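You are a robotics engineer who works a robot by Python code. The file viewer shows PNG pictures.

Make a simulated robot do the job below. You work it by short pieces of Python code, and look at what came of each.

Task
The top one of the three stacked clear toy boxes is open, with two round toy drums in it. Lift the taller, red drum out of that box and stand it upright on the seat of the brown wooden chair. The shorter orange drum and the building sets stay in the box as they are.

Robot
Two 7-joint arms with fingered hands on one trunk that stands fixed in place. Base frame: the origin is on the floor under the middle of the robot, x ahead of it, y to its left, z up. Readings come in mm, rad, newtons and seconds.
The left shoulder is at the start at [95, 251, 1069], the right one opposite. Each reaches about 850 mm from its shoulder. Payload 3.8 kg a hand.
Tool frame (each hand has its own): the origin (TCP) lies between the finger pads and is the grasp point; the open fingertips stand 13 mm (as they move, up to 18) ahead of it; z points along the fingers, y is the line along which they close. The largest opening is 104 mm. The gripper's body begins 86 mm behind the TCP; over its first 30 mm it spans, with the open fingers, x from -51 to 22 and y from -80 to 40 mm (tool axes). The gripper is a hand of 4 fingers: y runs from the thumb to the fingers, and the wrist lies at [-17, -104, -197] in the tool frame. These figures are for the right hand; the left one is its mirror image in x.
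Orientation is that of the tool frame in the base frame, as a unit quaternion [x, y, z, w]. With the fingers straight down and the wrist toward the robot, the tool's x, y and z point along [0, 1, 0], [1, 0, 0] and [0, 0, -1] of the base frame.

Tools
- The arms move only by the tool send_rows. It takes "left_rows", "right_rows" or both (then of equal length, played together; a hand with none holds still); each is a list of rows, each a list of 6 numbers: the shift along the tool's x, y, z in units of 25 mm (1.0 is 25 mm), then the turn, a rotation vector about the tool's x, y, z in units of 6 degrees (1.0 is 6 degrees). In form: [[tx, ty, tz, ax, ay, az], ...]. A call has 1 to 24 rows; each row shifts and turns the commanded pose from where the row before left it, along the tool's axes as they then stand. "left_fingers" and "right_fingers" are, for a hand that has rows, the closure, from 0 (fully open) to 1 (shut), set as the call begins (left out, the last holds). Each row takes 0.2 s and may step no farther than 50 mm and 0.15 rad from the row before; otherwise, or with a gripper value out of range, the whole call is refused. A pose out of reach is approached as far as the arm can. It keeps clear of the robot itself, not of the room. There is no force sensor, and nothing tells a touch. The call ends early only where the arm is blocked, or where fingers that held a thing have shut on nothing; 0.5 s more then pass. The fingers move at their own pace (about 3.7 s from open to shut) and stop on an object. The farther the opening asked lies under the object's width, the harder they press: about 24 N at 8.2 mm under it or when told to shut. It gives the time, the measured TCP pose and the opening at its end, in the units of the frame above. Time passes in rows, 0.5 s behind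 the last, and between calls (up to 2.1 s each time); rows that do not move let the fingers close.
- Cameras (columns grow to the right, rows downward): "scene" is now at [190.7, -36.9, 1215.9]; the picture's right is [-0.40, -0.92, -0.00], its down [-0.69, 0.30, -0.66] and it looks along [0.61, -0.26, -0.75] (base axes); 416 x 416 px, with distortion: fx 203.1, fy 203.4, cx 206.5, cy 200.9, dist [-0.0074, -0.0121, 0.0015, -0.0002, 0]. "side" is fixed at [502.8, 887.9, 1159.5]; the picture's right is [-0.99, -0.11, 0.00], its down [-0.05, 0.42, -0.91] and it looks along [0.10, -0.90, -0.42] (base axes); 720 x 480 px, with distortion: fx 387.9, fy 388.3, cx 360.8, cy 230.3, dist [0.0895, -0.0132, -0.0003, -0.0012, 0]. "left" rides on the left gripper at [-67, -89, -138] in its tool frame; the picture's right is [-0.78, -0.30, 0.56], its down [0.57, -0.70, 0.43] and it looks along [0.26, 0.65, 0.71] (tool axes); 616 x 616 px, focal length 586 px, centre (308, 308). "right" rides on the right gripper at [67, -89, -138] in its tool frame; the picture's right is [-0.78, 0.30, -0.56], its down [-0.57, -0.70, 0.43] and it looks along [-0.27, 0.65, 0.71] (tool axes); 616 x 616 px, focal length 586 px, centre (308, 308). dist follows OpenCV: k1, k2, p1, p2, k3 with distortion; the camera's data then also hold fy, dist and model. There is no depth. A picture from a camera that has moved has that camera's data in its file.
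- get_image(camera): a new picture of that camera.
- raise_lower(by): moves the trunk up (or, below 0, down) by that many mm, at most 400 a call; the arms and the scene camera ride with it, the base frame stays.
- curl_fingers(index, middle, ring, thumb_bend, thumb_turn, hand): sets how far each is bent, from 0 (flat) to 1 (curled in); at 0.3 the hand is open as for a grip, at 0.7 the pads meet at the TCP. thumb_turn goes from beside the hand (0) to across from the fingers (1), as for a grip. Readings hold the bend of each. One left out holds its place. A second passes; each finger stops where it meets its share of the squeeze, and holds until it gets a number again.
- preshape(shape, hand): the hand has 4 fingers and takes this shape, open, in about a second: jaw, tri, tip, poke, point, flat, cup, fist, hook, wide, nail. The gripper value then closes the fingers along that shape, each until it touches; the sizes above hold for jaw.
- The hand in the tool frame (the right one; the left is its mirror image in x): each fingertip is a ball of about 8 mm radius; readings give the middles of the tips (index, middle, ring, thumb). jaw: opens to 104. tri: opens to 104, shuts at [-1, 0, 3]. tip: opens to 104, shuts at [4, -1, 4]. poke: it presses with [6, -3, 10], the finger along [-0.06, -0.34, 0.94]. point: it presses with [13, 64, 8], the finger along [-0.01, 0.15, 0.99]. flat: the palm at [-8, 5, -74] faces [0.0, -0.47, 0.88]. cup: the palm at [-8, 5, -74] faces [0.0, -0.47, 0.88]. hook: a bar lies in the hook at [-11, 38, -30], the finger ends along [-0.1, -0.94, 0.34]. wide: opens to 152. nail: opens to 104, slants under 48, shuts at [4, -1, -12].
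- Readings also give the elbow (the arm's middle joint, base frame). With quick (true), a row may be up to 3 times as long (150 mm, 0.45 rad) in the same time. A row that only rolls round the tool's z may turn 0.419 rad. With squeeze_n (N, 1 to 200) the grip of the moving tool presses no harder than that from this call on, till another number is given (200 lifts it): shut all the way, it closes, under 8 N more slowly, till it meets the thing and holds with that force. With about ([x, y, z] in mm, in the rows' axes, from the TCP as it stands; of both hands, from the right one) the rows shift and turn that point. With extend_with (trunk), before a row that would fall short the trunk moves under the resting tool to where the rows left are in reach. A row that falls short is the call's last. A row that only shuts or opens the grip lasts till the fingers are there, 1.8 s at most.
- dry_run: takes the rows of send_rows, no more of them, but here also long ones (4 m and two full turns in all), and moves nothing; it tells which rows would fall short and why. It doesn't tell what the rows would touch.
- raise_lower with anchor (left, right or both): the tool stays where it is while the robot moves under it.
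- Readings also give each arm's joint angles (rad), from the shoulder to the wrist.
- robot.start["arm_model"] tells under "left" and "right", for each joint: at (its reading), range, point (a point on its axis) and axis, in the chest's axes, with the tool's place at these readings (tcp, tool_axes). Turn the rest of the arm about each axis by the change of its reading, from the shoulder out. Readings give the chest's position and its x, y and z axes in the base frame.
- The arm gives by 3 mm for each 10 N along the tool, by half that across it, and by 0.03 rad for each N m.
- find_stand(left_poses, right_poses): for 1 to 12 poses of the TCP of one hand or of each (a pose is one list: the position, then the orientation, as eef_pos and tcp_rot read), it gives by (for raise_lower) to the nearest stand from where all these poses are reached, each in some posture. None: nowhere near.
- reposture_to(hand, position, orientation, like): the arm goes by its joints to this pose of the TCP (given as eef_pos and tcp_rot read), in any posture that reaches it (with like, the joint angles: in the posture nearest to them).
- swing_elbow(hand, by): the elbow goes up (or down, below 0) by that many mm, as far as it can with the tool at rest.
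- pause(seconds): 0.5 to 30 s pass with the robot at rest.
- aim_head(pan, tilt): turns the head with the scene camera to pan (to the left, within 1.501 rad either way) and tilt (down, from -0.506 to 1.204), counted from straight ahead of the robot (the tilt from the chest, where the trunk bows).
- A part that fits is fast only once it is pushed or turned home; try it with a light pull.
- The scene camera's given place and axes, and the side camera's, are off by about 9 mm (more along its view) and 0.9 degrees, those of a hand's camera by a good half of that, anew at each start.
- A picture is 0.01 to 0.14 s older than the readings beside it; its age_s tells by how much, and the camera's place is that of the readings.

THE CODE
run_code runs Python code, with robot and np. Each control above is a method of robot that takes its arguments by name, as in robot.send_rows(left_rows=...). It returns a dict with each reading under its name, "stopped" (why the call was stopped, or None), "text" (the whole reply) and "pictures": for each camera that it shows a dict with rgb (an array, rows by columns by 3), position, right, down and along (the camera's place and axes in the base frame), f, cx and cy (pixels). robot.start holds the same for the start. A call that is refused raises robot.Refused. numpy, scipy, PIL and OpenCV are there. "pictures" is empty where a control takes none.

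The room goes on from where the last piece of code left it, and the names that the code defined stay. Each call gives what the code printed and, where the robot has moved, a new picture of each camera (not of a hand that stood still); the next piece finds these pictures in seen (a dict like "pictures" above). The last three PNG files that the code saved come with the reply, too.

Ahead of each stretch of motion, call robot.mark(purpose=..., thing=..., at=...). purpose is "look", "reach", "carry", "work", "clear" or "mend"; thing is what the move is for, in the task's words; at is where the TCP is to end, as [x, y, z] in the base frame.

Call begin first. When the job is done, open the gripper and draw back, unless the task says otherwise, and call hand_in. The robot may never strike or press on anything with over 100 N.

Request:
begin()

```text
The code runs in /workdir/runs/start0.
clock: 0.0
left_eef_pos: [596.6, -25.8, 1145.8]
left_tcp_rot: [0.707, 0.707, 0.0, -0.001]
left_opening: 103.7
left_shape: jaw
left_bend: [0.3, 0.3, 0.3, 0.3, 0.98]
left_fingertips: [[-11.9, 60.0, 3.0], [10.7, 60.8, 4.2], [35.2, 60.8, 0.0], [0.0, -60.2, 1.0]]
left_joint angles: [1.948, -0.094, -0.817, 1.199, 0.757, -2.019, 0.908]
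left_elbow: [403.0, 199.5, 1146.3]
right_eef_pos: [374.6, -465.2, 1107.5]
right_tcp_rot: [0.706, 0.708, -0.001, -0.001]
right_opening: 103.8
right_shape: jaw
right_bend: [0.3, 0.3, 0.3, 0.3, 0.98]
right_fingertips: [[12.3, 58.8, 3.2], [-11.4, 60.8, 3.6], [-35.2, 59.0, 0.2], [0.7, -59.9, 1.0]]
right_joint angles: [0.295, 1.491, 0.89, 2.053, 1.667, -1.901, 0.442]
right_elbow: [110.5, -574.2, 1069.0]
trunk travel left (down, up): [-223.0, 533.0]
chest position: [78.9, -2.1, 1072.0]
chest axes: [[0.9792, 0.0005, -0.2029], [-0.0002, 1.0, 0.0017], [0.2029, -0.0017, 0.9792]]
head pan, tilt: [-0.412, 0.845]
at 0 s; pictures: scene, right, left, side
```

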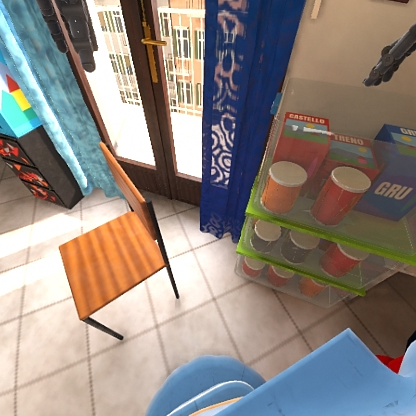

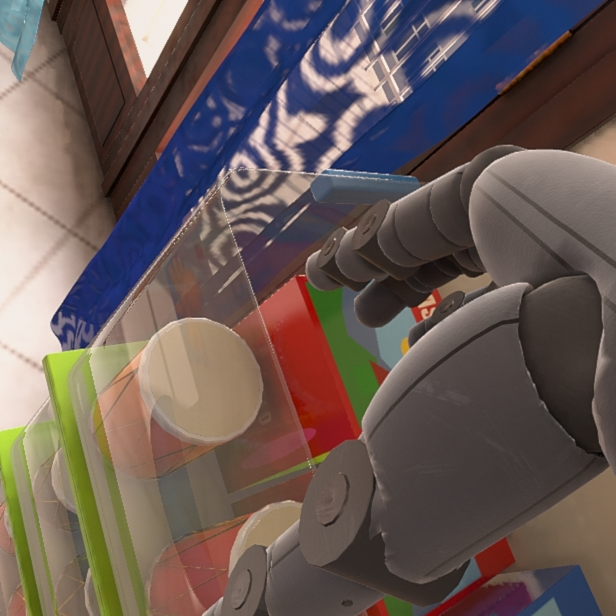

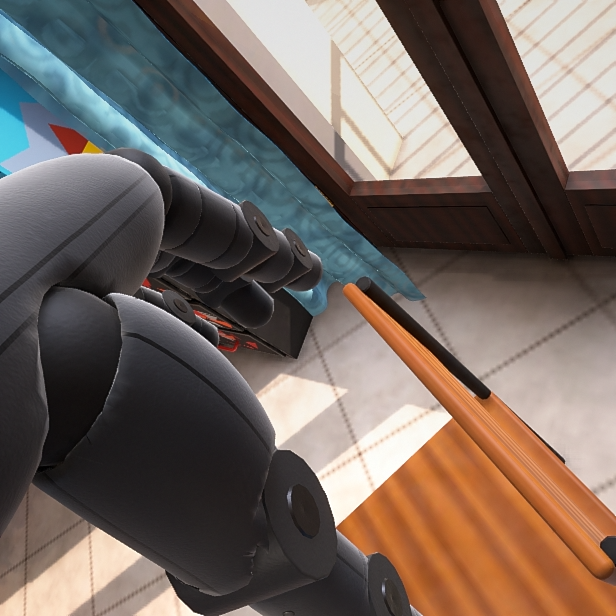

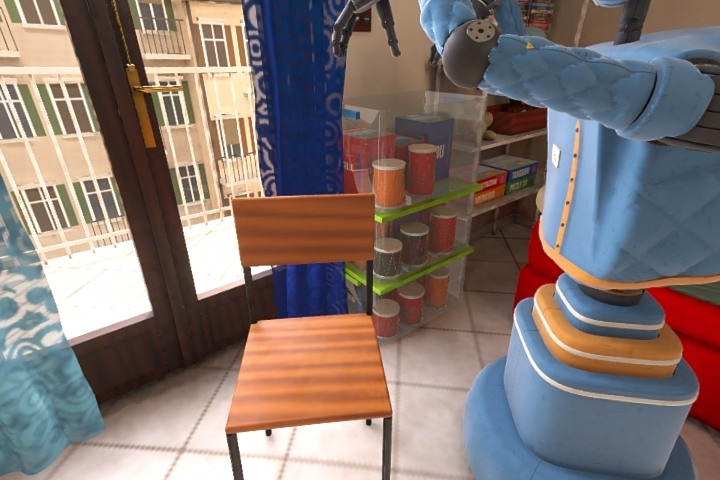

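```python
from PIL import Image
import cv2, json
S=robot.start
print({k:v for k,v in S.items() if k not in('pictures','text')})
for k,p in S['pictures'].items():
    print(k,{a:b for a,b in p.items() if a!='rgb'})
def crop(p,box,s,name):
    im=Image.fromarray(np.asarray(p['rgb']).astype('uint8')).crop(box)
    im=im.resize((im.width*s,im.height*s),Image.BICUBIC); im.save(name)
P=S['pictures']
crop(P['scene'],(216,60,416,310),5,'a.png')
crop(P['side'],(320,70,510,260),6,'b.png')
crop(P['right'],(0,130,616,616),2,'c.png')
```

```text
{'stopped': None, 'clock': 0.0, 'left_eef_pos': [596.6, -25.8, 1145.8], 'left_tcp_rot': [0.707, 0.707, 0.0, -0.001], 'left_opening': 103.7, 'left_shape': 'jaw', 'left_bend': [0.3, 0.3, 0.3, 0.3, 0.98], 'left_fingertips': [[-11.9, 60.0, 3.0], [10.7, 60.8, 4.2], [35.2, 60.8, 0.0], [0.0, -60.2, 1.0]], 'left_joint angles': [1.948, -0.094, -0.817, 1.199, 0.757, -2.019, 0.908], 'left_elbow': [403.0, 199.5, 1146.3], 'right_eef_pos': [374.6, -465.2, 1107.5], 'right_tcp_rot': [0.706, 0.708, -0.001, -0.001], 'right_opening': 103.8, 'right_shape': 'jaw', 'right_bend': [0.3, 0.3, 0.3, 0.3, 0.98], 'right_fingertips': [[12.3, 58.8, 3.2], [-11.4, 60.8, 3.6], [-35.2, 59.0, 0.2], [0.7, -59.9, 1.0]], 'right_joint angles': [0.295, 1.491, 0.89, 2.053, 1.667, -1.901, 0.442], 'right_elbow': [110.5, -574.2, 1069.0], 'trunk travel left (down, up)': [-223.0, 533.0], 'chest position': [78.9, -2.1, 1072.0], 'chest axes': [[0.9792, 0.0005, -0.2029], [-0.0002, 1.0, 0.0017], [0.2029, -0.0017, 0.9792]], 'head pan, tilt': [-0.412, 0.845], 'arm_model': {'left': {'at': [1.94831, -0.09442, -0.81594, 1.19869, 0.75782, -2.01935, 0.90792], 'range': [[-1.15192, 2.96706], [-0.40143, 2.56563], [-2.56563, 2.56563], [0.03491, 2.51327], [-2.86234, 2.86234], [-2.00713, 2.00713], [-3.00197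, 3.00197]], 'point': [[15.9, 183.5, 0.0], [15.9, 252.5, -0.1], [105.3, 243.4, 35.7], [304.4, 200.8, 137.5], [337.0, 138.5, 208.2], [344.9, -4.9, 350.8], [386.3, -4.9, 314.6]], 'axis': [[-0.0004, -1.0, 0.0017], [-0.3721, 0.0017, 0.9282], [-0.924, 0.0939, -0.3706], [0.2108, -0.6834, -0.6989], [-0.0389, 0.7086, -0.7046], [-0.5182, -0.6172, -0.5921], [-0.753, 0.001, 0.6581]], 'slides': [False, False, False, False, False, False, False], 'tcp': [487.4, -22.0, 179.9], 'tool_axes': [[-0.0007, 1.0, -0.0023], [0.9787, 0.0012, 0.2053], [0.2053, -0.0021, -0.9787]]}, 'right': {'at': [0.29566, 1.48964, 0.88994, 2.05251, 1.66644, -1.89979, 0.44157], 'range': [[-1.15192, 2.96706], [-0.40143, 2.56563], [-2.56563, 2.56563], [0.03491, 2.51327], [-2.86234, 2.86234], [-2.00713, 2.00713], [-3.00197, 3.00197]], 'point': [[15.8, -179.8, 0.6], [15.7, -248.8, 0.7], [18.0, -345.2, -6.6], [34.4, -572.0, 3.7], [70.5, -560.2, 95.9], [135.2, -477.8, 269.0], [176.6, -477.9, 232.8]], 'axis': [[-0.0004, -1.0, 0.0017], [-0.9555, -0.0002, -0.295], [0.0236, -0.9968, -0.0758], [-0.9275, -0.0501, 0.3703], [0.3196, 0.4073, 0.8556], [0.2814, -0.903, 0.3247], [0.753, -0.002, -0.6581]], 'slides': [False, False, False, False, False, False, False], 'tcp': [277.8, -461.5, 98.0], 'tool_axes': [[-0.0002, 1.0, -0.0033], [0.9787, 0.0009, 0.2053], [0.2053, -0.0032, -0.9787]]}}}
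scene {'position': array([ 190.7,  -36.9, 1215.9]), 'right': array([-4.005e-01, -9.163e-01, -1.000e-04]), 'down': array([-0.6878,  0.3007, -0.6607]), 'along': array([ 0.6054, -0.2646, -0.7506]), 'f': 203.1, 'cx': 206.5, 'cy': 200.9, 'fy': 203.4, 'dist': array([-0.0074, -0.0121,  0.0015, -0.0002,  0.    ]), 'model': 'radial', 'age_s': 0.032}
right {'position': array([ 286.5, -396.8, 1246.9]), 'right': array([ 0.298 , -0.7755,  0.5567]), 'down': array([-0.7008, -0.5737, -0.4241]), 'along': array([ 0.6482, -0.2637, -0.7144]), 'f': 585.8, 'cx': 308.0, 'cy': 308.0, 'age_s': 0.041}
left {'position': array([ 509.5,  -94.6, 1282.8]), 'right': array([-0.296 , -0.7751, -0.5582]), 'down': array([-0.7025,  0.5726, -0.4226]), 'along': array([ 0.6472,  0.2671, -0.714 ]), 'f': 585.8, 'cx': 308.0, 'cy': 308.0, 'age_s': 0.046}
side {'position': array([ 502.8,  887.9, 1159.5]), 'right': array([-0.9943, -0.1071,  0.    ]), 'down': array([-0.0452,  0.4199, -0.9064]), 'along': array([ 0.097 , -0.9012, -0.4223]), 'f': 387.9, 'cx': 360.8, 'cy': 230.3, 'fy': 388.3, 'dist': array([ 0.0895, -0.0132, -0.0003, -0.0012,  0.    ]), 'model': 'radial', 'age_s': 0.032}
at 0 s; pictures: a.png, b.png, c.png
```

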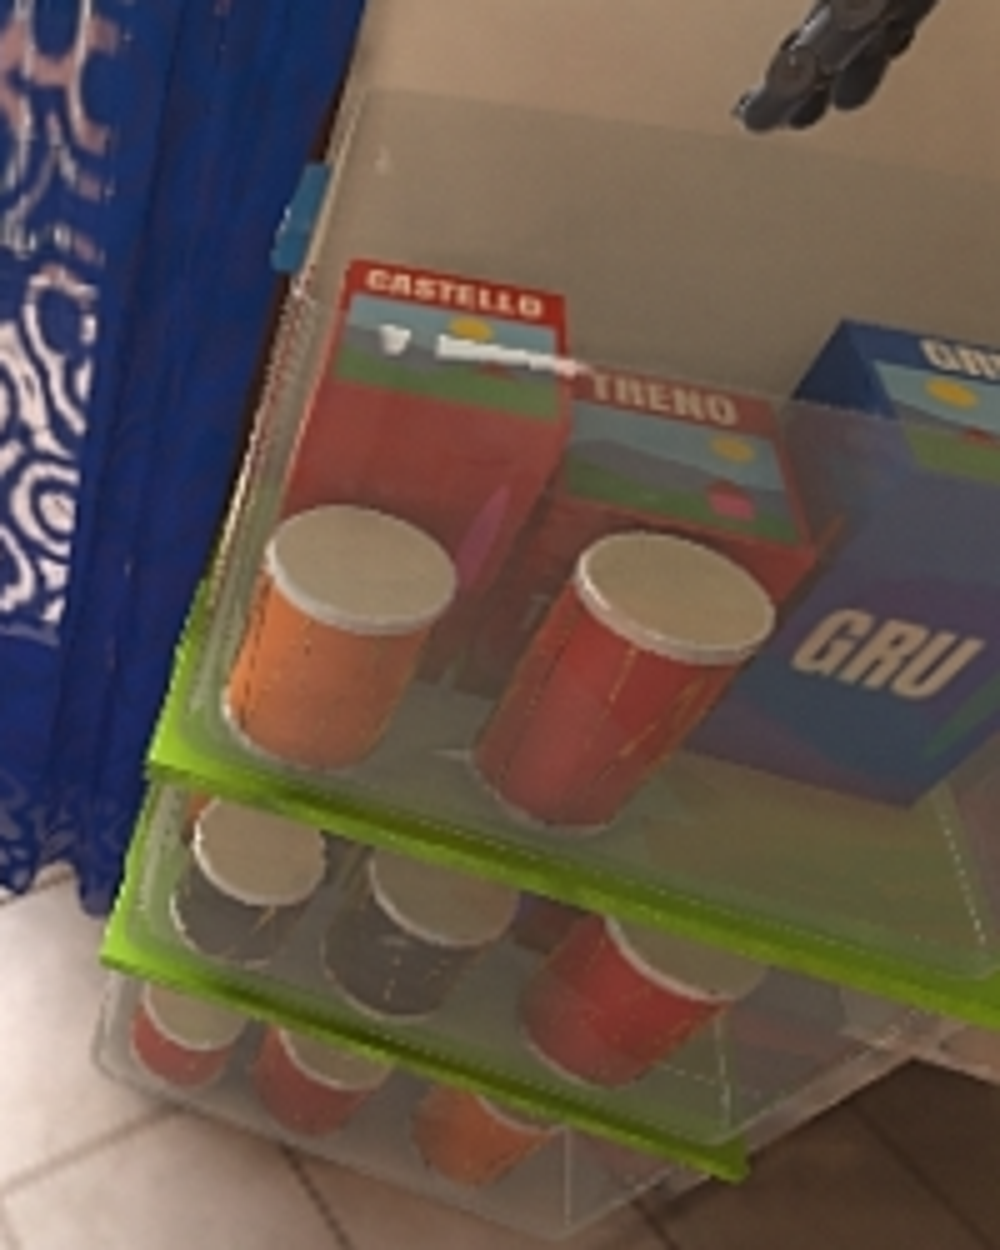

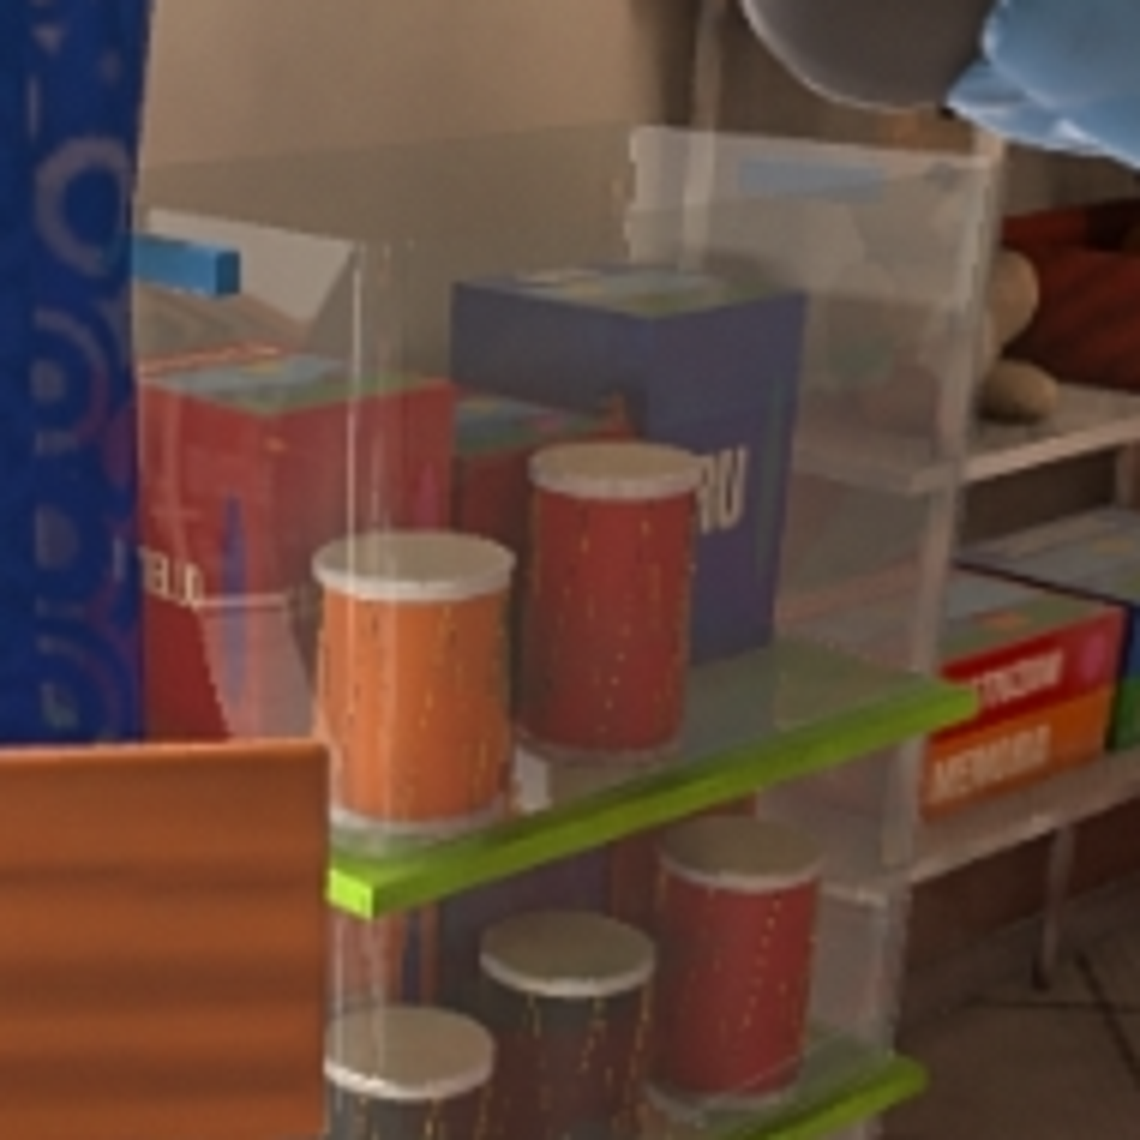

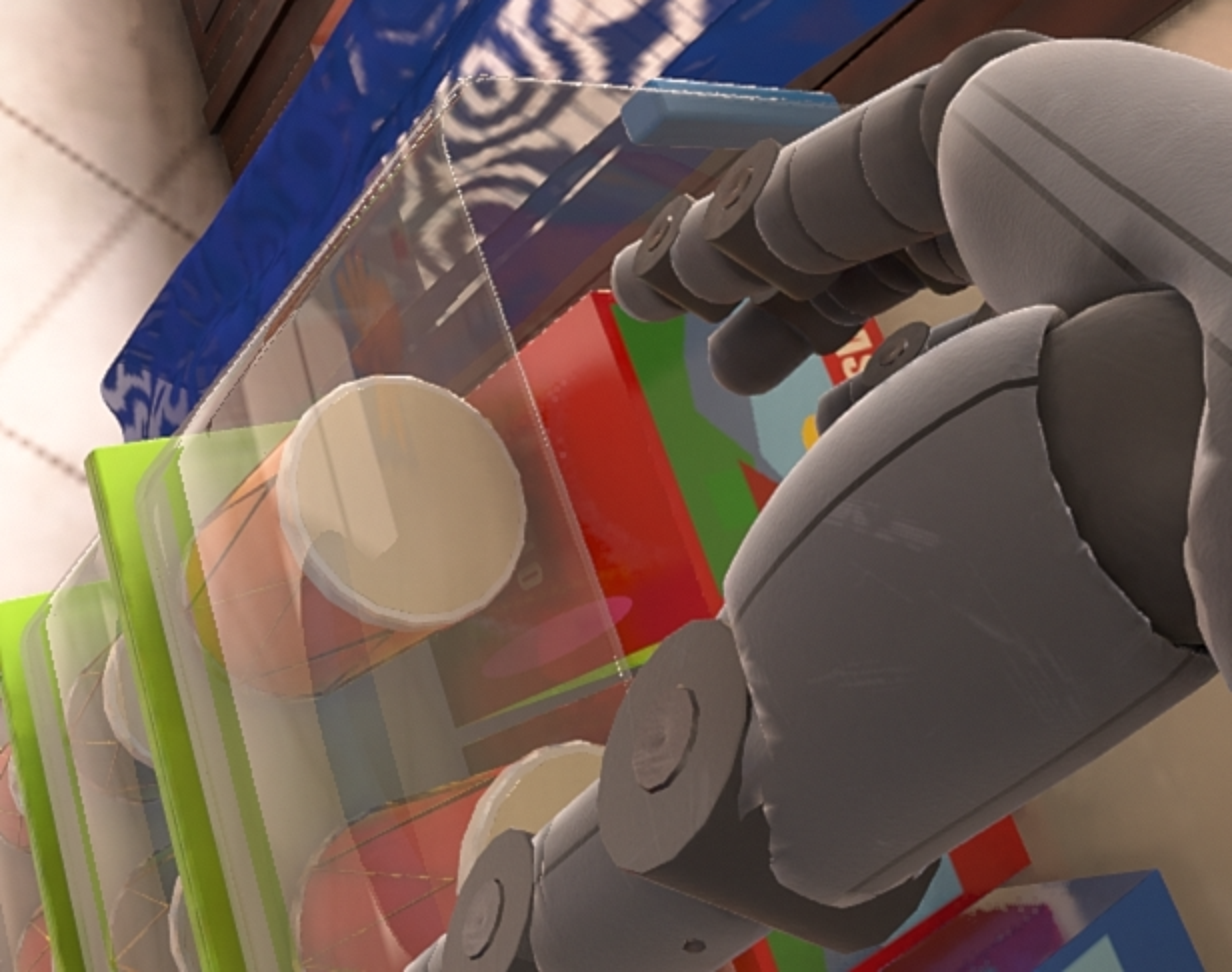

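```python
np.set_printoptions(precision=1,suppress=True,linewidth=160)
from scipy.spatial.transform import Rotation as Rot
def KD(p):
    K=np.array([[p['f'],0,p['cx']],[0,p.get('fy',p['f']),p['cy']],[0,0,1.]])
    return K,np.array(p.get('dist',np.zeros(5)),float)
def Rm(p): return np.array([p['right'],p['down'],p['along']])
def ray(p,uv):
    K,D=KD(p)
    n=cv2.undistortPoints(np.array([[uv]],float),K,D)[0,0]
    d=Rm(p).T@np.array([n[0],n[1],1]); return np.array(p['position'],float),d/np.linalg.norm(d)
def proj(p,X):
    K,D=KD(p); X=np.atleast_2d(X).astype(float)
    c=(X-p['position'])@Rm(p).T
    return cv2.projectPoints(c,np.zeros(3),np.zeros(3),K,D)[0][:,0]
def tri(obs):
    A=np.zeros((3,3));b=np.zeros(3);rs=[ray(p,uv) for p,uv in obs]
    for o,d in rs:
        M=np.eye(3)-np.outer(d,d);A+=M;b+=M@o
    X=np.linalg.solve(A,b)
    return X,np.array([np.linalg.norm(np.cross(X-o,d)) for o,d in rs])
def atz(p,uv,z):
    o,d=ray(p,uv); return o+d*(z-o[2])/d[2]
sc=lambda x,y:(P['scene'],(216+(x+.5)/5-.5,60+(y+.5)/5-.5))
sd=lambda x,y:(P['side'],(320+(x+.5)/6-.5,70+(y+.5)/6-.5))
rt=lambda x,y:(P['right'],((x+.5)/2-.5,130+(y+.5)/2-.5))
pts={'red top':[sc(677,591),sd(617,462)],
'orange top':[sc(360,563),sd(414,557),rt(408,496)],
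'lid corner FL':[sc(148,760),sd(371,888),rt(92,450)],
'castello top FL':[sc(333,380),sd(271,416),rt(606,292)],
'castello top FR':[sc(565,421),sd(452,380)],
'gru top FL':[sc(851,415),sd(651,317)],
'gru top BL':[sc(843,319),sd(455,283)],
'treno top FR':[sc(812,549),sd(635,425)],
'rim FL':[sc(295,315),sd(370,242),rt(450,95)],
'rim BL':[sc(362,88),sd(150,210)],
}
for k,o in pts.items(): print(k,*tri(o))
crop(P['scene'],(40,120,220,360),5,'a.png')
crop(P['side'],(200,170,420,480),4,'b.png')
crop(P['scene'],(266,60,416,240),7,'c.png')
```

```text
red top [ 426.5 -600.2  820.8] [2.7 2.7]
orange top [ 554.2 -494.4  783.7] [9.9 5.2 8. ]
lid corner FL [ 568.6 -367.4  620.9] [8.7 4.6 7.9]
castello top FL [ 645.1 -512.8  865.4] [10.3  5.9 12.5]
castello top FR [ 532.9 -590.6  872.3] [1.5 1.5]
gru top FL [ 418.4 -652.7  913. ] [12.7 12.7]
gru top BL [ 537.6 -838.8  889.7] [3.8 3.8]
treno top FR [ 414.  -697.5  826. ] [0.7 0.7]
rim FL [ 577.1 -401.7  971.8] [15.1  8.7  8.1]
rim BL [ 718.2 -539.9  990.9] [14.2 14.2]
at 0 s; pictures: a.png, b.png, c.png
```

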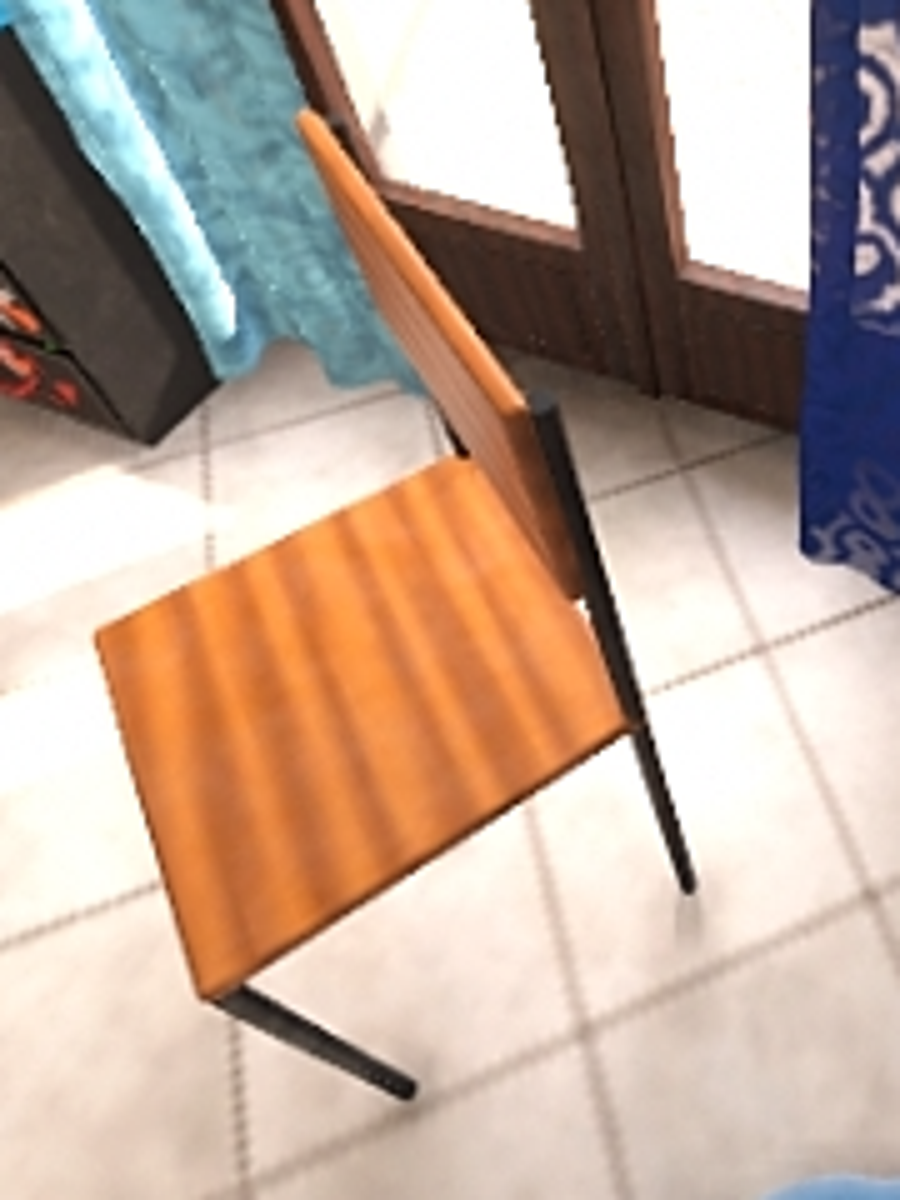

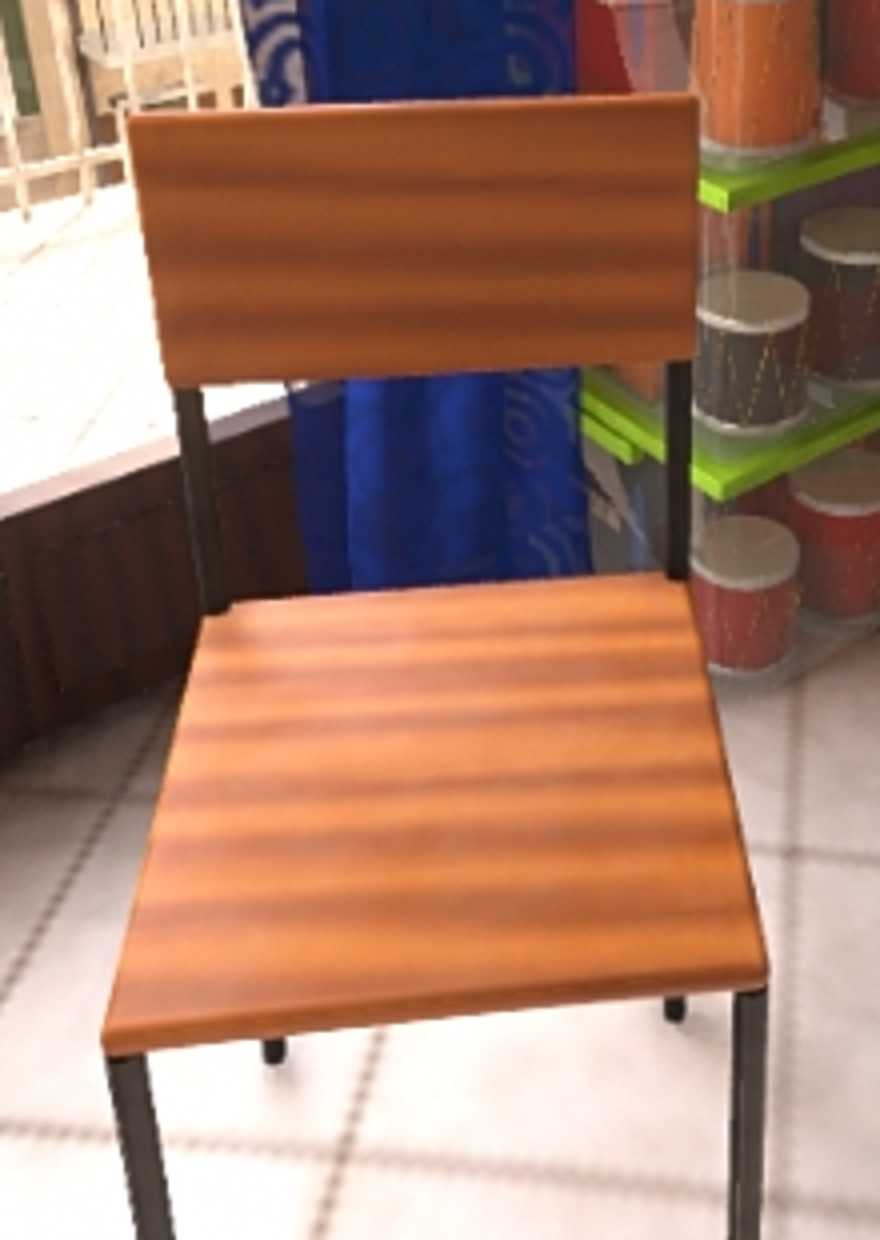

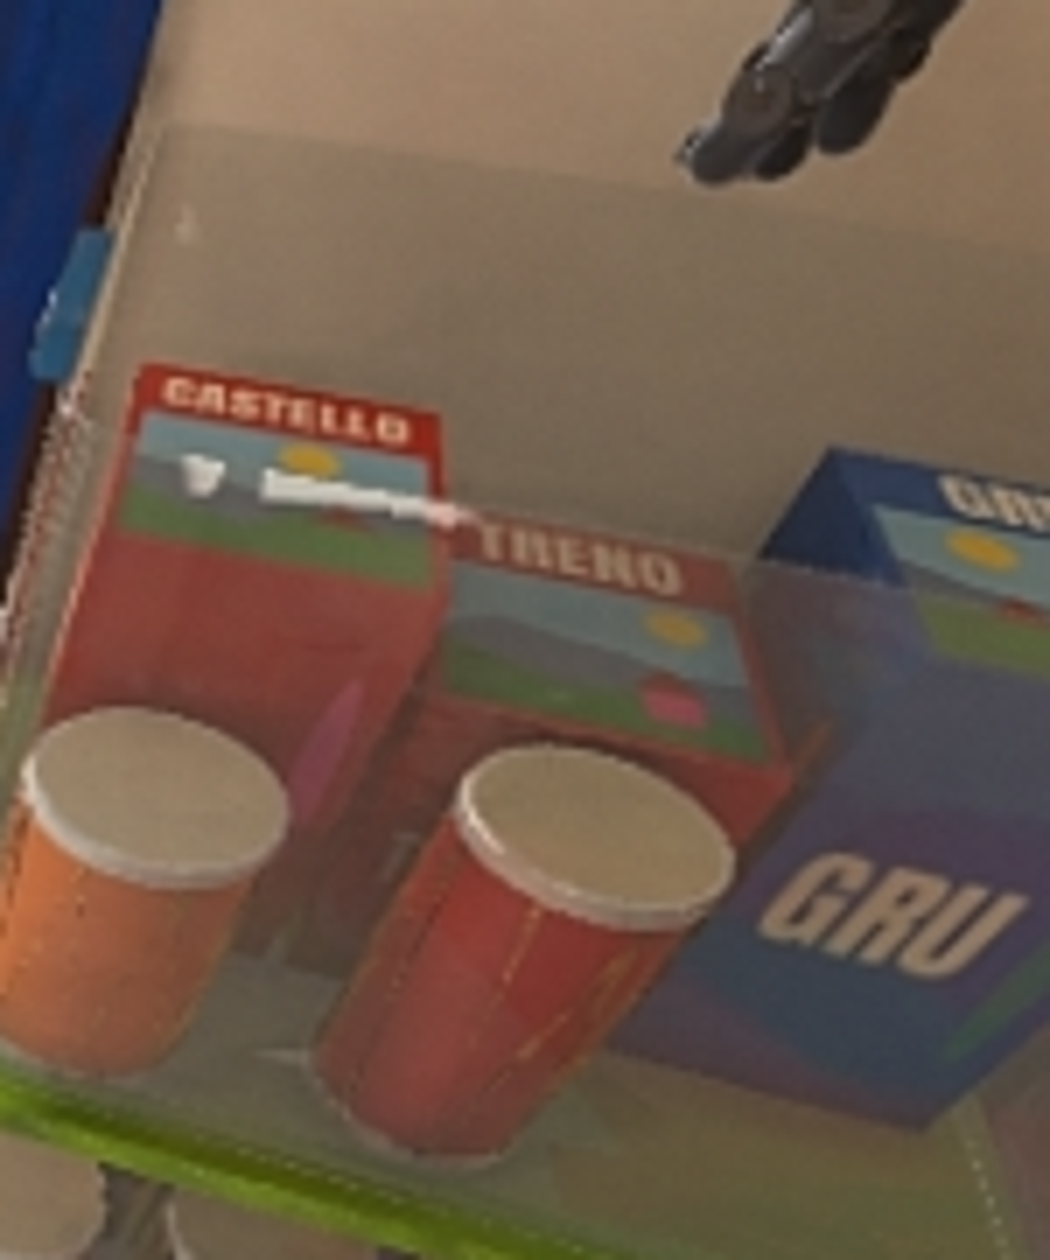

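```python
crop(P['scene'],(0,0,416,416),3,'a.png')
crop(P['side'],(0,0,720,480),2,'b.png')
crop(P['left'],(0,0,616,616),2,'c.png')
```

```text
at 0 s; pictures: a.png, b.png, c.png
```

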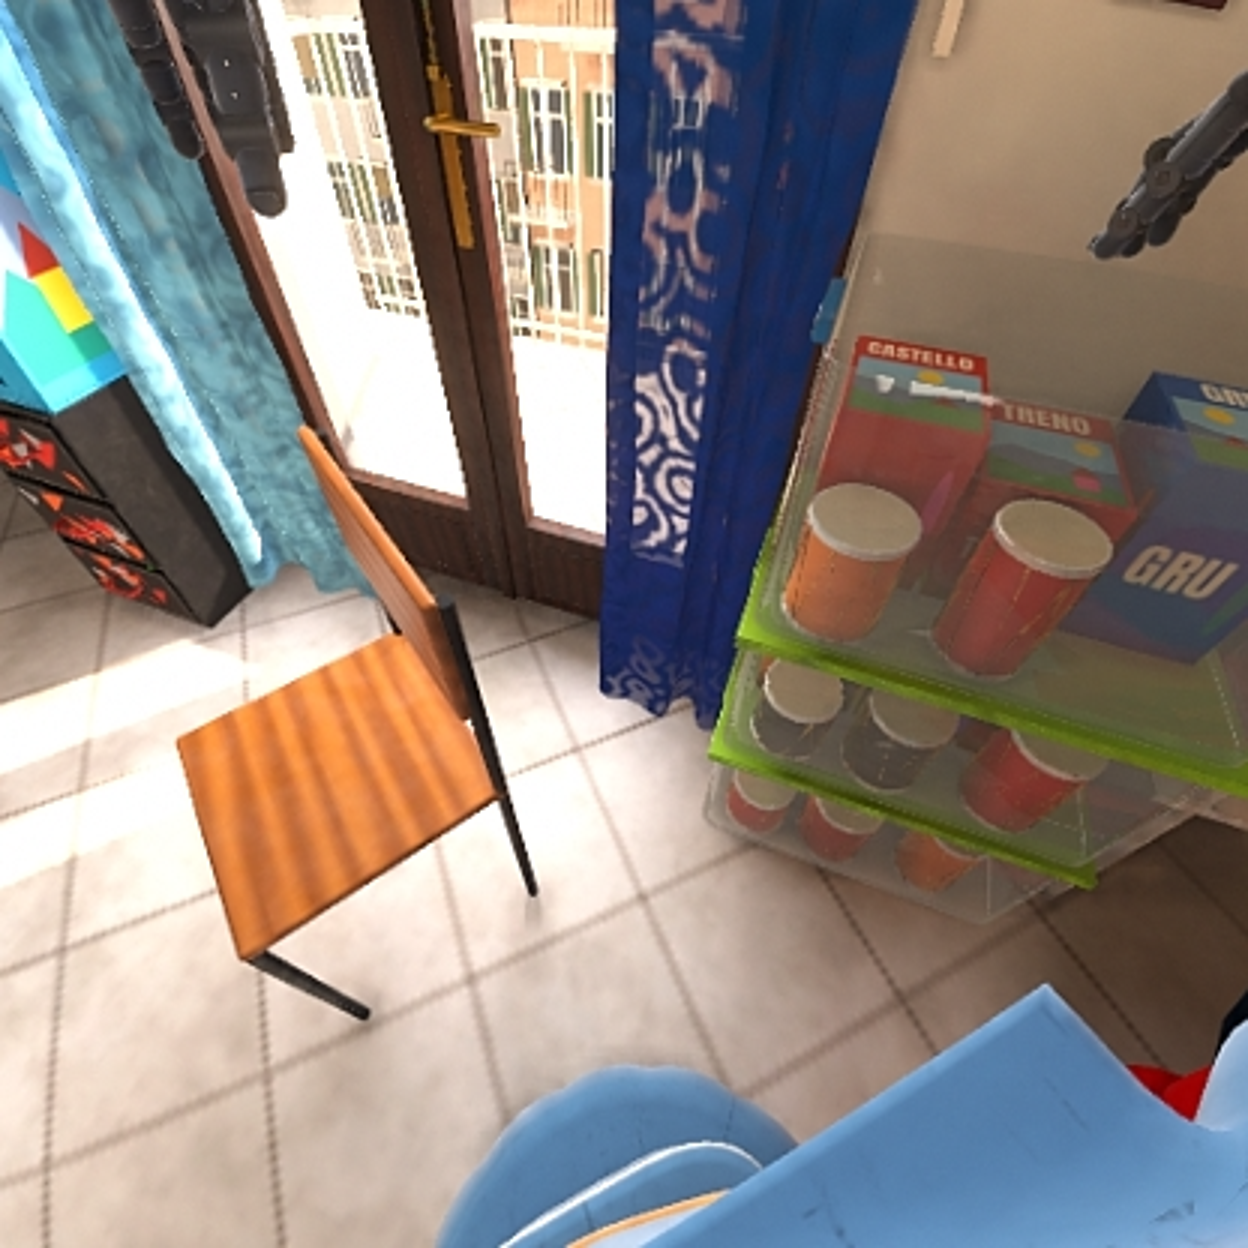

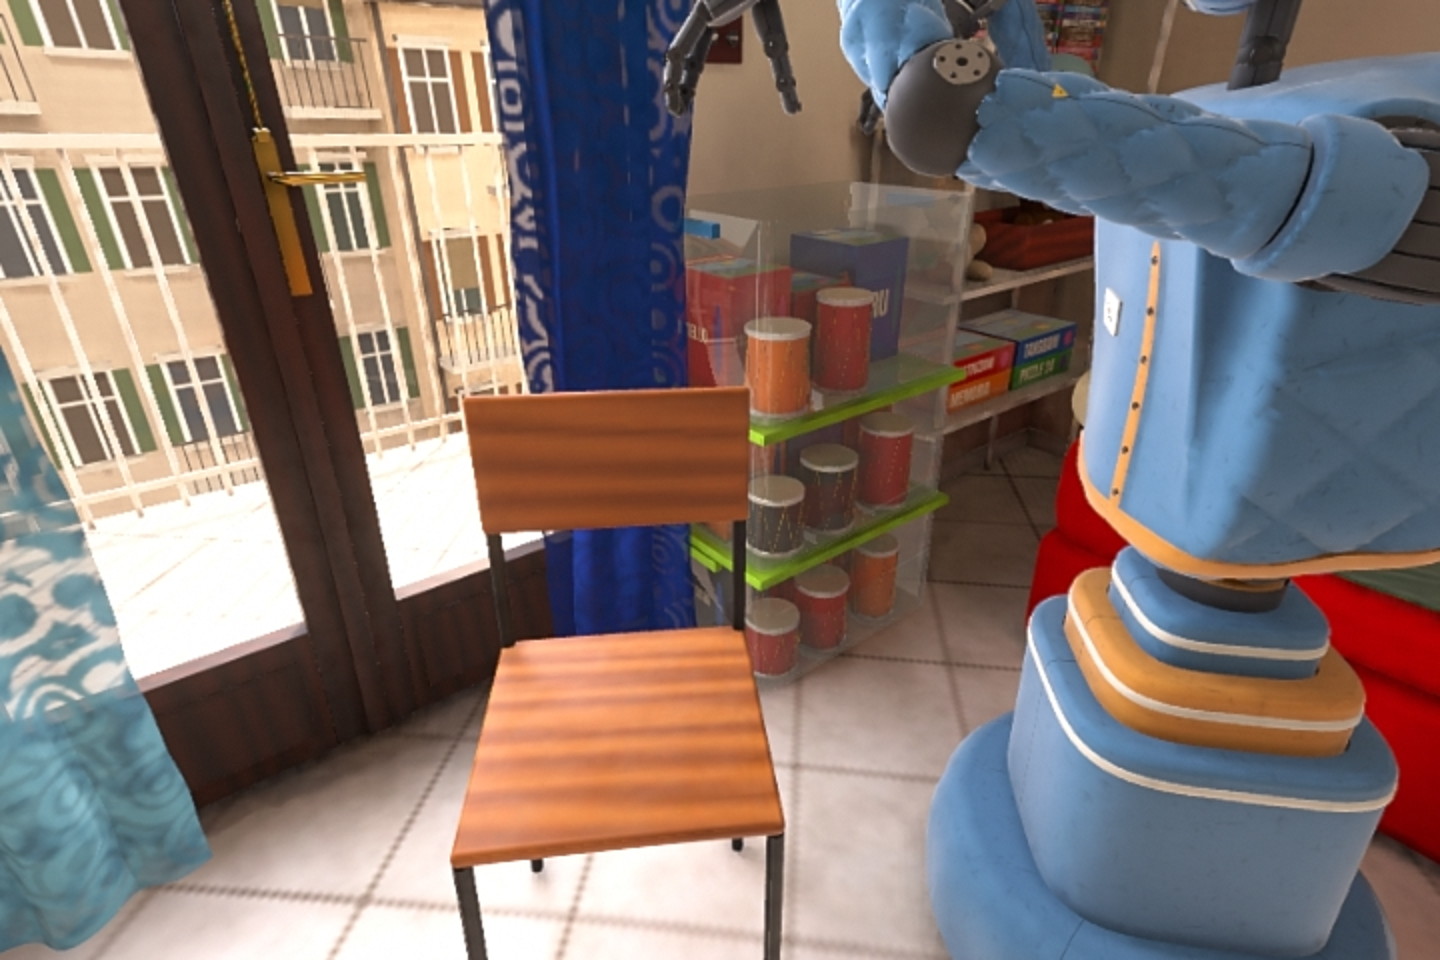

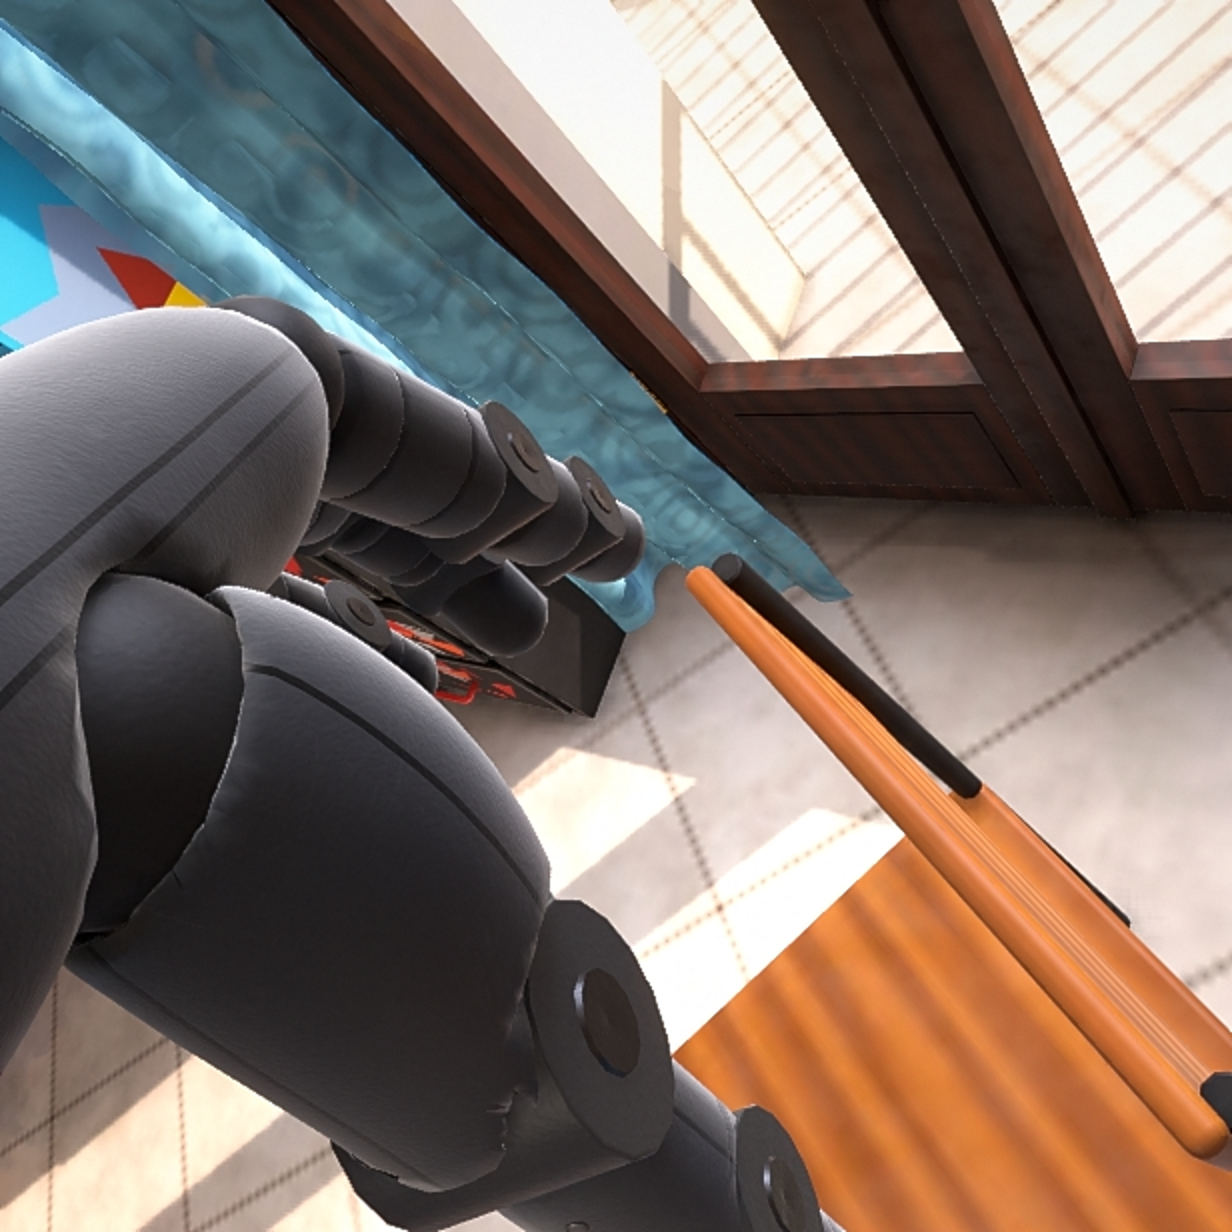

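```python
from scipy.optimize import least_squares
def mk(cam,x0,y0,s): return lambda x,y:(cam,(x0+(x+.5)/s-.5,y0+(y+.5)/s-.5))
s3=mk('scene',0,0,3);d2=mk('side',0,0,2);l2=mk('left',0,0,2);s5=mk('scene',40,120,5);d4=mk('side',200,170,4)
sb=mk('scene',216,60,5);db=mk('side',320,70,6);r2=mk('right',0,130,2)
for o in [s3(642,897),s3(471,977),s3(579,748),s3(267,1073),s3(61,952),s3(527,640),s3(902,997),s3(46,1177),s3(83,790),d2(795,765),d2(949,664),d2(366,903),d2(573,917),l2(720,908)]:
    print(o,atz(P[o[0]],o[1],0))
def tip(S,h,i): return np.array(S[h+'_eef_pos'])+Rot.from_quat(S[h+'_tcp_rot']).apply(S[h+'_fingertips'][i])
for h in('left','right'):
  for i in range(4):
    print(h,i,tip(S,h,i),(proj(P['scene'],tip(S,h,i))+.5)*3,(proj(P['side'],tip(S,h,i))+.5)*2,(proj(P[h],tip(S,h,i))+.5)*2)
```

```text
('scene', (213.66666666666666, 298.6666666666667)) [ 487.3 -210.4    0. ]
('scene', (156.66666666666666, 325.3333333333333)) [487.5 116.    0. ]
('scene', (192.66666666666666, 249.0)) [ 821.1 -212.8    0. ]
('scene', (88.66666666666667, 357.3333333333333)) [483.7 452.7   0. ]
('scene', (20.0, 317.0)) [812.6 791.3   0. ]
('scene', (175.33333333333334, 213.0)) [1154.3 -200.3    0. ]
('scene', (300.3333333333333, 332.0)) [ 162.5 -548.7    0. ]
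('scene', (15.0, 392.0)) [468.5 785.9   0. ]
('scene', (27.333333333333332, 263.0)) [1148.4  789.6    0. ]
('side', (397.25, 382.25)) [ 483.5 -236.5    0. ]
('side', (474.25, 331.75)) [ 145.7 -567.5    0. ]
('side', (182.75, 451.25)) [1147.1   98.6    0. ]
('side', (286.25, 458.25)) [819.3  94.9   0. ]
('left', (359.75, 453.75)) [1168.7  409.2    0. ]
left 0 [ 656.6  -37.7 1142.7] [[291.9 122.3]] [[672.8 110.3]] [[564.4 552.7]]
left 1 [ 657.4  -15.1 1141.5] [[250.3 129.3]] [[668.6 112. ]] [[474.2 624.2]]
left 2 [ 657.4    9.4 1145.8] [[199.8 125.8]] [[664.4 107.8]] [[363.5 688.8]]
left 3 [ 536.4  -25.8 1144.9] [[278.1 171.8]] [[783.5 108.5]] [[ 754.  1304.5]]
right 0 [ 433.4 -452.7 1104.1] [[1115.6  224.6]] [[859.4 132.8]] [[659.4 560.2]]
right 1 [ 435.4 -476.4 1103.7] [[1138.5  220.2]] [[857.4 132.4]] [[757.9 627.9]]
right 2 [ 433.7 -500.2 1107.1] [[1169.6  211.4]] [[857.9 129.3]] [[860.6 698.4]]
right 3 [ 314.7 -464.7 1106.7] [[1347.2  304.7]] [[937.3 129.9]] [[ 470.7 1292.8]]
at 0 s; pictures: none, as the robot has not moved
```

```python
CAM=dict(P)
MOUNT={'scene':'scene','side':'side','left':'left','right':'right'}
free={
'seatFF':[s5(96,636),d4(103,1035)],'seatFN':[s5(200,997),d4(769,968)],'seatBN':[s5(628,722),d4(688,580)],
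'backF':[s5(301,113),d4(128,115),l2(692,572)],'backN':[s5(511,408),d4(698,96),l2(1210,1148)],
'win1':[s3(468,499),d2(305,622),l2(963,351)],'win2':[s3(533,517),l2(1138,342)],
'plate':[s3(465,247),d2(302,294)],'htip':[s3(498,130),d2(365,177)],
'red':[sb(677,591),db(617,462)],'orange':[sb(360,563),db(414,557),r2(408,496)],
'lidFL':[sb(148,760),db(371,888),r2(92,450)],'casFL':[sb(333,380),db(271,416),r2(606,292)],
'casFR':[sb(565,421),db(452,380)],'gruBL':[sb(843,319),db(455,283)],'lid2FL':[sb(103,950),d2(761,578)],
'lid2FR':[sb(748,1168),d2(947,496)],
}
floor={'legBN':[s5(688,890),d4(675,1016)],'cab':[s3(210,627),l2(593,717)]}
grid=[(s3(642,897),0,0),(s3(471,977),0,1),(s3(579,748),1,0),(s3(267,1073),0,2),(s3(61,952),1,3),(s3(527,640),2,0),(s3(902,997),-1,-1),(s3(46,1177),0,3),(s3(83,790),2,3),(d2(795,765),0,0),(d2(949,664),-1,-1),(d2(366,903),2,1),(d2(573,917),1,1),(l2(720,908),2,2)]
known=[(s3(267,197),tip(S,'left',3)),(d2(792,105),tip(S,'left',3)),(l2(602,543),tip(S,'left',0)),(l2(506,615),tip(S,'left',1)),(r2(650,282),tip(S,'right',0)),(r2(748,357),tip(S,'right',1)),(s3(1104,247),tip(S,'right',0)),(d2(868,127),tip(S,'right',0))]
ms=['scene','side','left','right']
def corr(p,d):
    q=dict(p);R=Rm(p); q['position']=np.array(p['position'])+R.T@d[:3]
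    R2=Rot.from_rotvec(np.radians(d[3:])).as_matrix()@R
    q['right'],q['down'],q['along']=R2;return q
def BA(verbose=True):
    fk=list(free);flk=list(floor)
    x0=np.r_[np.zeros(24),485,-220,333,0,np.concatenate([tri([(CAM[c],u) for c,u in free[k]])[0] for k in fk]),np.concatenate([tri([(CAM[c],u) for c,u in floor[k]])[0][:2] for k in flk])]
    def un(x):
        D={m:x[6*i:6*i+6] for i,m in enumerate(ms)}
        C={c:corr(CAM[c],D[MOUNT[c]]) for c in CAM}
        X={k:x[28+3*i:31+3*i] for i,k in enumerate(fk)};o=28+3*len(fk)
        X.update({k:np.r_[x[o+2*i:o+2*i+2],0] for i,k in enumerate(flk)})
        return D,C,X
    def f(x):
        D,C,X=un(x);r=[]
        for m in ms:
            s=1 if m in('scene','side') else .55
            r+=list(D[m]/(s*np.array([6,6,9,.6,.6,.6])))
        for k,ob in {**free,**floor}.items():
            for c,u in ob: r+=list((proj(C[c],X[k])[0]-u)/(.6 if MOUNT[c] in('scene','side') else 1.3))
        for (c,u),i,j in grid:
            a=np.radians(x[27]);G=np.r_[x[24:26]+x[26]*np.array([[np.cos(a),-np.sin(a)],[np.sin(a),np.cos(a)]])@[i,j],0]
            r+=list((proj(C[c],G)[0]-u)/.8)
        for (c,u),G in known: r+=list((proj(C[c],G)[0]-u)/(1 if MOUNT[c] in('scene','side') else 4))
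        return np.array(r)
    s=least_squares(f,x0,loss='soft_l1');D,C,X=un(s.x)
    if verbose:
        print('cost',s.cost,len(s.fun),'grid',s.x[24:28])
        for m in ms: print(m,np.round(D[m],2).tolist())
        for k,ob in {**free,**floor}.items(): print(k,X[k],[np.round(proj(C[c],X[k])[0]-u,1).tolist() for c,u in ob])
        print([np.round(proj(C[c],G)[0]-u,1).tolist() for (c,u),G in known])
    return D,C,X
D,C,X=BA()
```

```text
cost 31.839861970231254 156 grid [ 501.9 -234.8  333.1    0.2]
scene [-0.57, -9.83, 1.82, -0.46, -0.77, -0.07]
side [0.17, 2.82, 1.4, -0.08, 0.67, -0.16]
left [-5.16, -0.52, 4.22, 0.57, 0.44, -0.38]
right [1.62, 1.82, 10.12, 0.13, -0.17, -0.13]
seatFF [848.9 352.8 446. ] [[-0.1, -1.0], [0.2, 0.2]]
seatFN [512.4 280.1 447. ] [[0.0, 0.4], [-0.2, -0.1]]
seatBN [584.5 -40.6 451.2] [[-0.0, -0.1], [0.1, 0.0]]
backF [917.4  39.8 829.2] [[0.5, -0.1], [0.3, 0.3], [-1.8, -0.3]]
backN [579.8 -32.7 829.9] [[-0.1, 0.9], [-0.2, -0.4], [0.1, -0.2]]
win1 [1387.1 -186.4  306.4] [[0.0, 0.4], [-1.3, -0.9], [2.4, 3.9]]
win2 [1287.1 -315.8  289.2] [[0.4, -0.1], [-0.4, 0.2]]
plate [1293.6 -257.9  874.2] [[-0.0, -0.5], [0.1, 0.3]]
htip [1180.6 -303.7 1042.6] [[0.0, 0.1], [-0.0, -0.1]]
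red [ 442.4 -642.4  809.7] [[-0.0, -0.3], [0.2, 0.2]]
orange [ 564.6 -506.7  781. ] [[-0.0, 0.0], [0.6, 0.3], [0.4, -0.5]]
lidFL [ 580.4 -380.   616. ] [[0.1, 0.1], [0.3, 0.2], [0.3, -0.6]]
casFL [ 657.7 -526.1  864.1] [[-0.5, -0.5], [-0.4, -0.9], [-0.7, 3.3]]
casFR [ 552.1 -629.   865.7] [[0.0, 0.5], [-0.3, -0.5]]
gruBL [ 559.7 -902.5  881.1] [[-0.0, -0.0], [0.0, 0.0]]
lid2FL [ 581.6 -381.1  317.1] [[-0.0, -0.1], [0.0, 0.0]]
lid2FR [ 170.9 -803.7  299.2] [[-0.0, -0.1], [0.1, 0.0]]
legBN [593.5 -46.5   0. ] [[-0.1, -0.8], [0.3, 0.1]]
cab [1539.1  508.8    0. ] [[0.2, 0.6], [-0.7, -0.5]]
[[-0.1, -0.7], [-0.4, 0.2], [-0.7, -0.4], [1.1, 0.4], [-1.0, 0.8], [1.8, -1.1], [-0.0, 0.3], [-0.2, 1.5]]
at 0 s; pictures: none, as the robot has not moved
```

```python
robot.mark(purpose="look",thing="red drum in the top toy box",at=S['right_eef_pos'])
r=robot.aim_head(pan=-1.05,tilt=0.55)
print(r['text'])
print({k:{a:b for a,b in p.items() if a!='rgb'} for k,p in r['pictures'].items()})
g=robot.get_image(camera='scene');p1=g['pictures']['scene']
crop(p1,(60,60,360,330),4,'a.png')
```

```text
clock: 1.4
left_eef_pos: [596.6, -25.3, 1145.5]
left_tcp_rot: [0.707, 0.707, 0.0, -0.001]
left_opening: 103.7
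left_shape: jaw
left_bend: [0.3, 0.3, 0.3, 0.3, 0.98]
left_fingertips: [[-11.9, 60.0, 3.0], [10.7, 60.8, 4.2], [35.2, 60.8, 0.0], [0.0, -60.2, 1.0]]
left_joint angles: [1.948, -0.093, -0.817, 1.199, 0.757, -2.021, 0.908]
left_elbow: [403.0, 199.5, 1146.3]
right_eef_pos: [374.6, -465.5, 1107.6]
right_tcp_rot: [0.706, 0.708, -0.001, -0.002]
right_opening: 103.8
right_shape: jaw
right_bend: [0.3, 0.3, 0.3, 0.3, 0.98]
right_fingertips: [[12.3, 58.8, 3.2], [-11.4, 60.8, 3.6], [-35.2, 59.0, 0.2], [0.7, -59.9, 1.0]]
right_joint angles: [0.297, 1.491, 0.89, 2.051, 1.667, -1.901, 0.442]
right_elbow: [110.5, -574.2, 1069.0]
trunk travel left (down, up): [-223.0, 533.0]
chest position: [78.9, -2.2, 1072.0]
chest axes: [[0.9792, 0.0004, -0.2028], [0.0, 1.0, 0.0018], [0.2028, -0.0017, 0.9792]]
head pan, tilt: [-1.051, 0.552]
{}
at 1 s; pictures: scene, side, a.png
```

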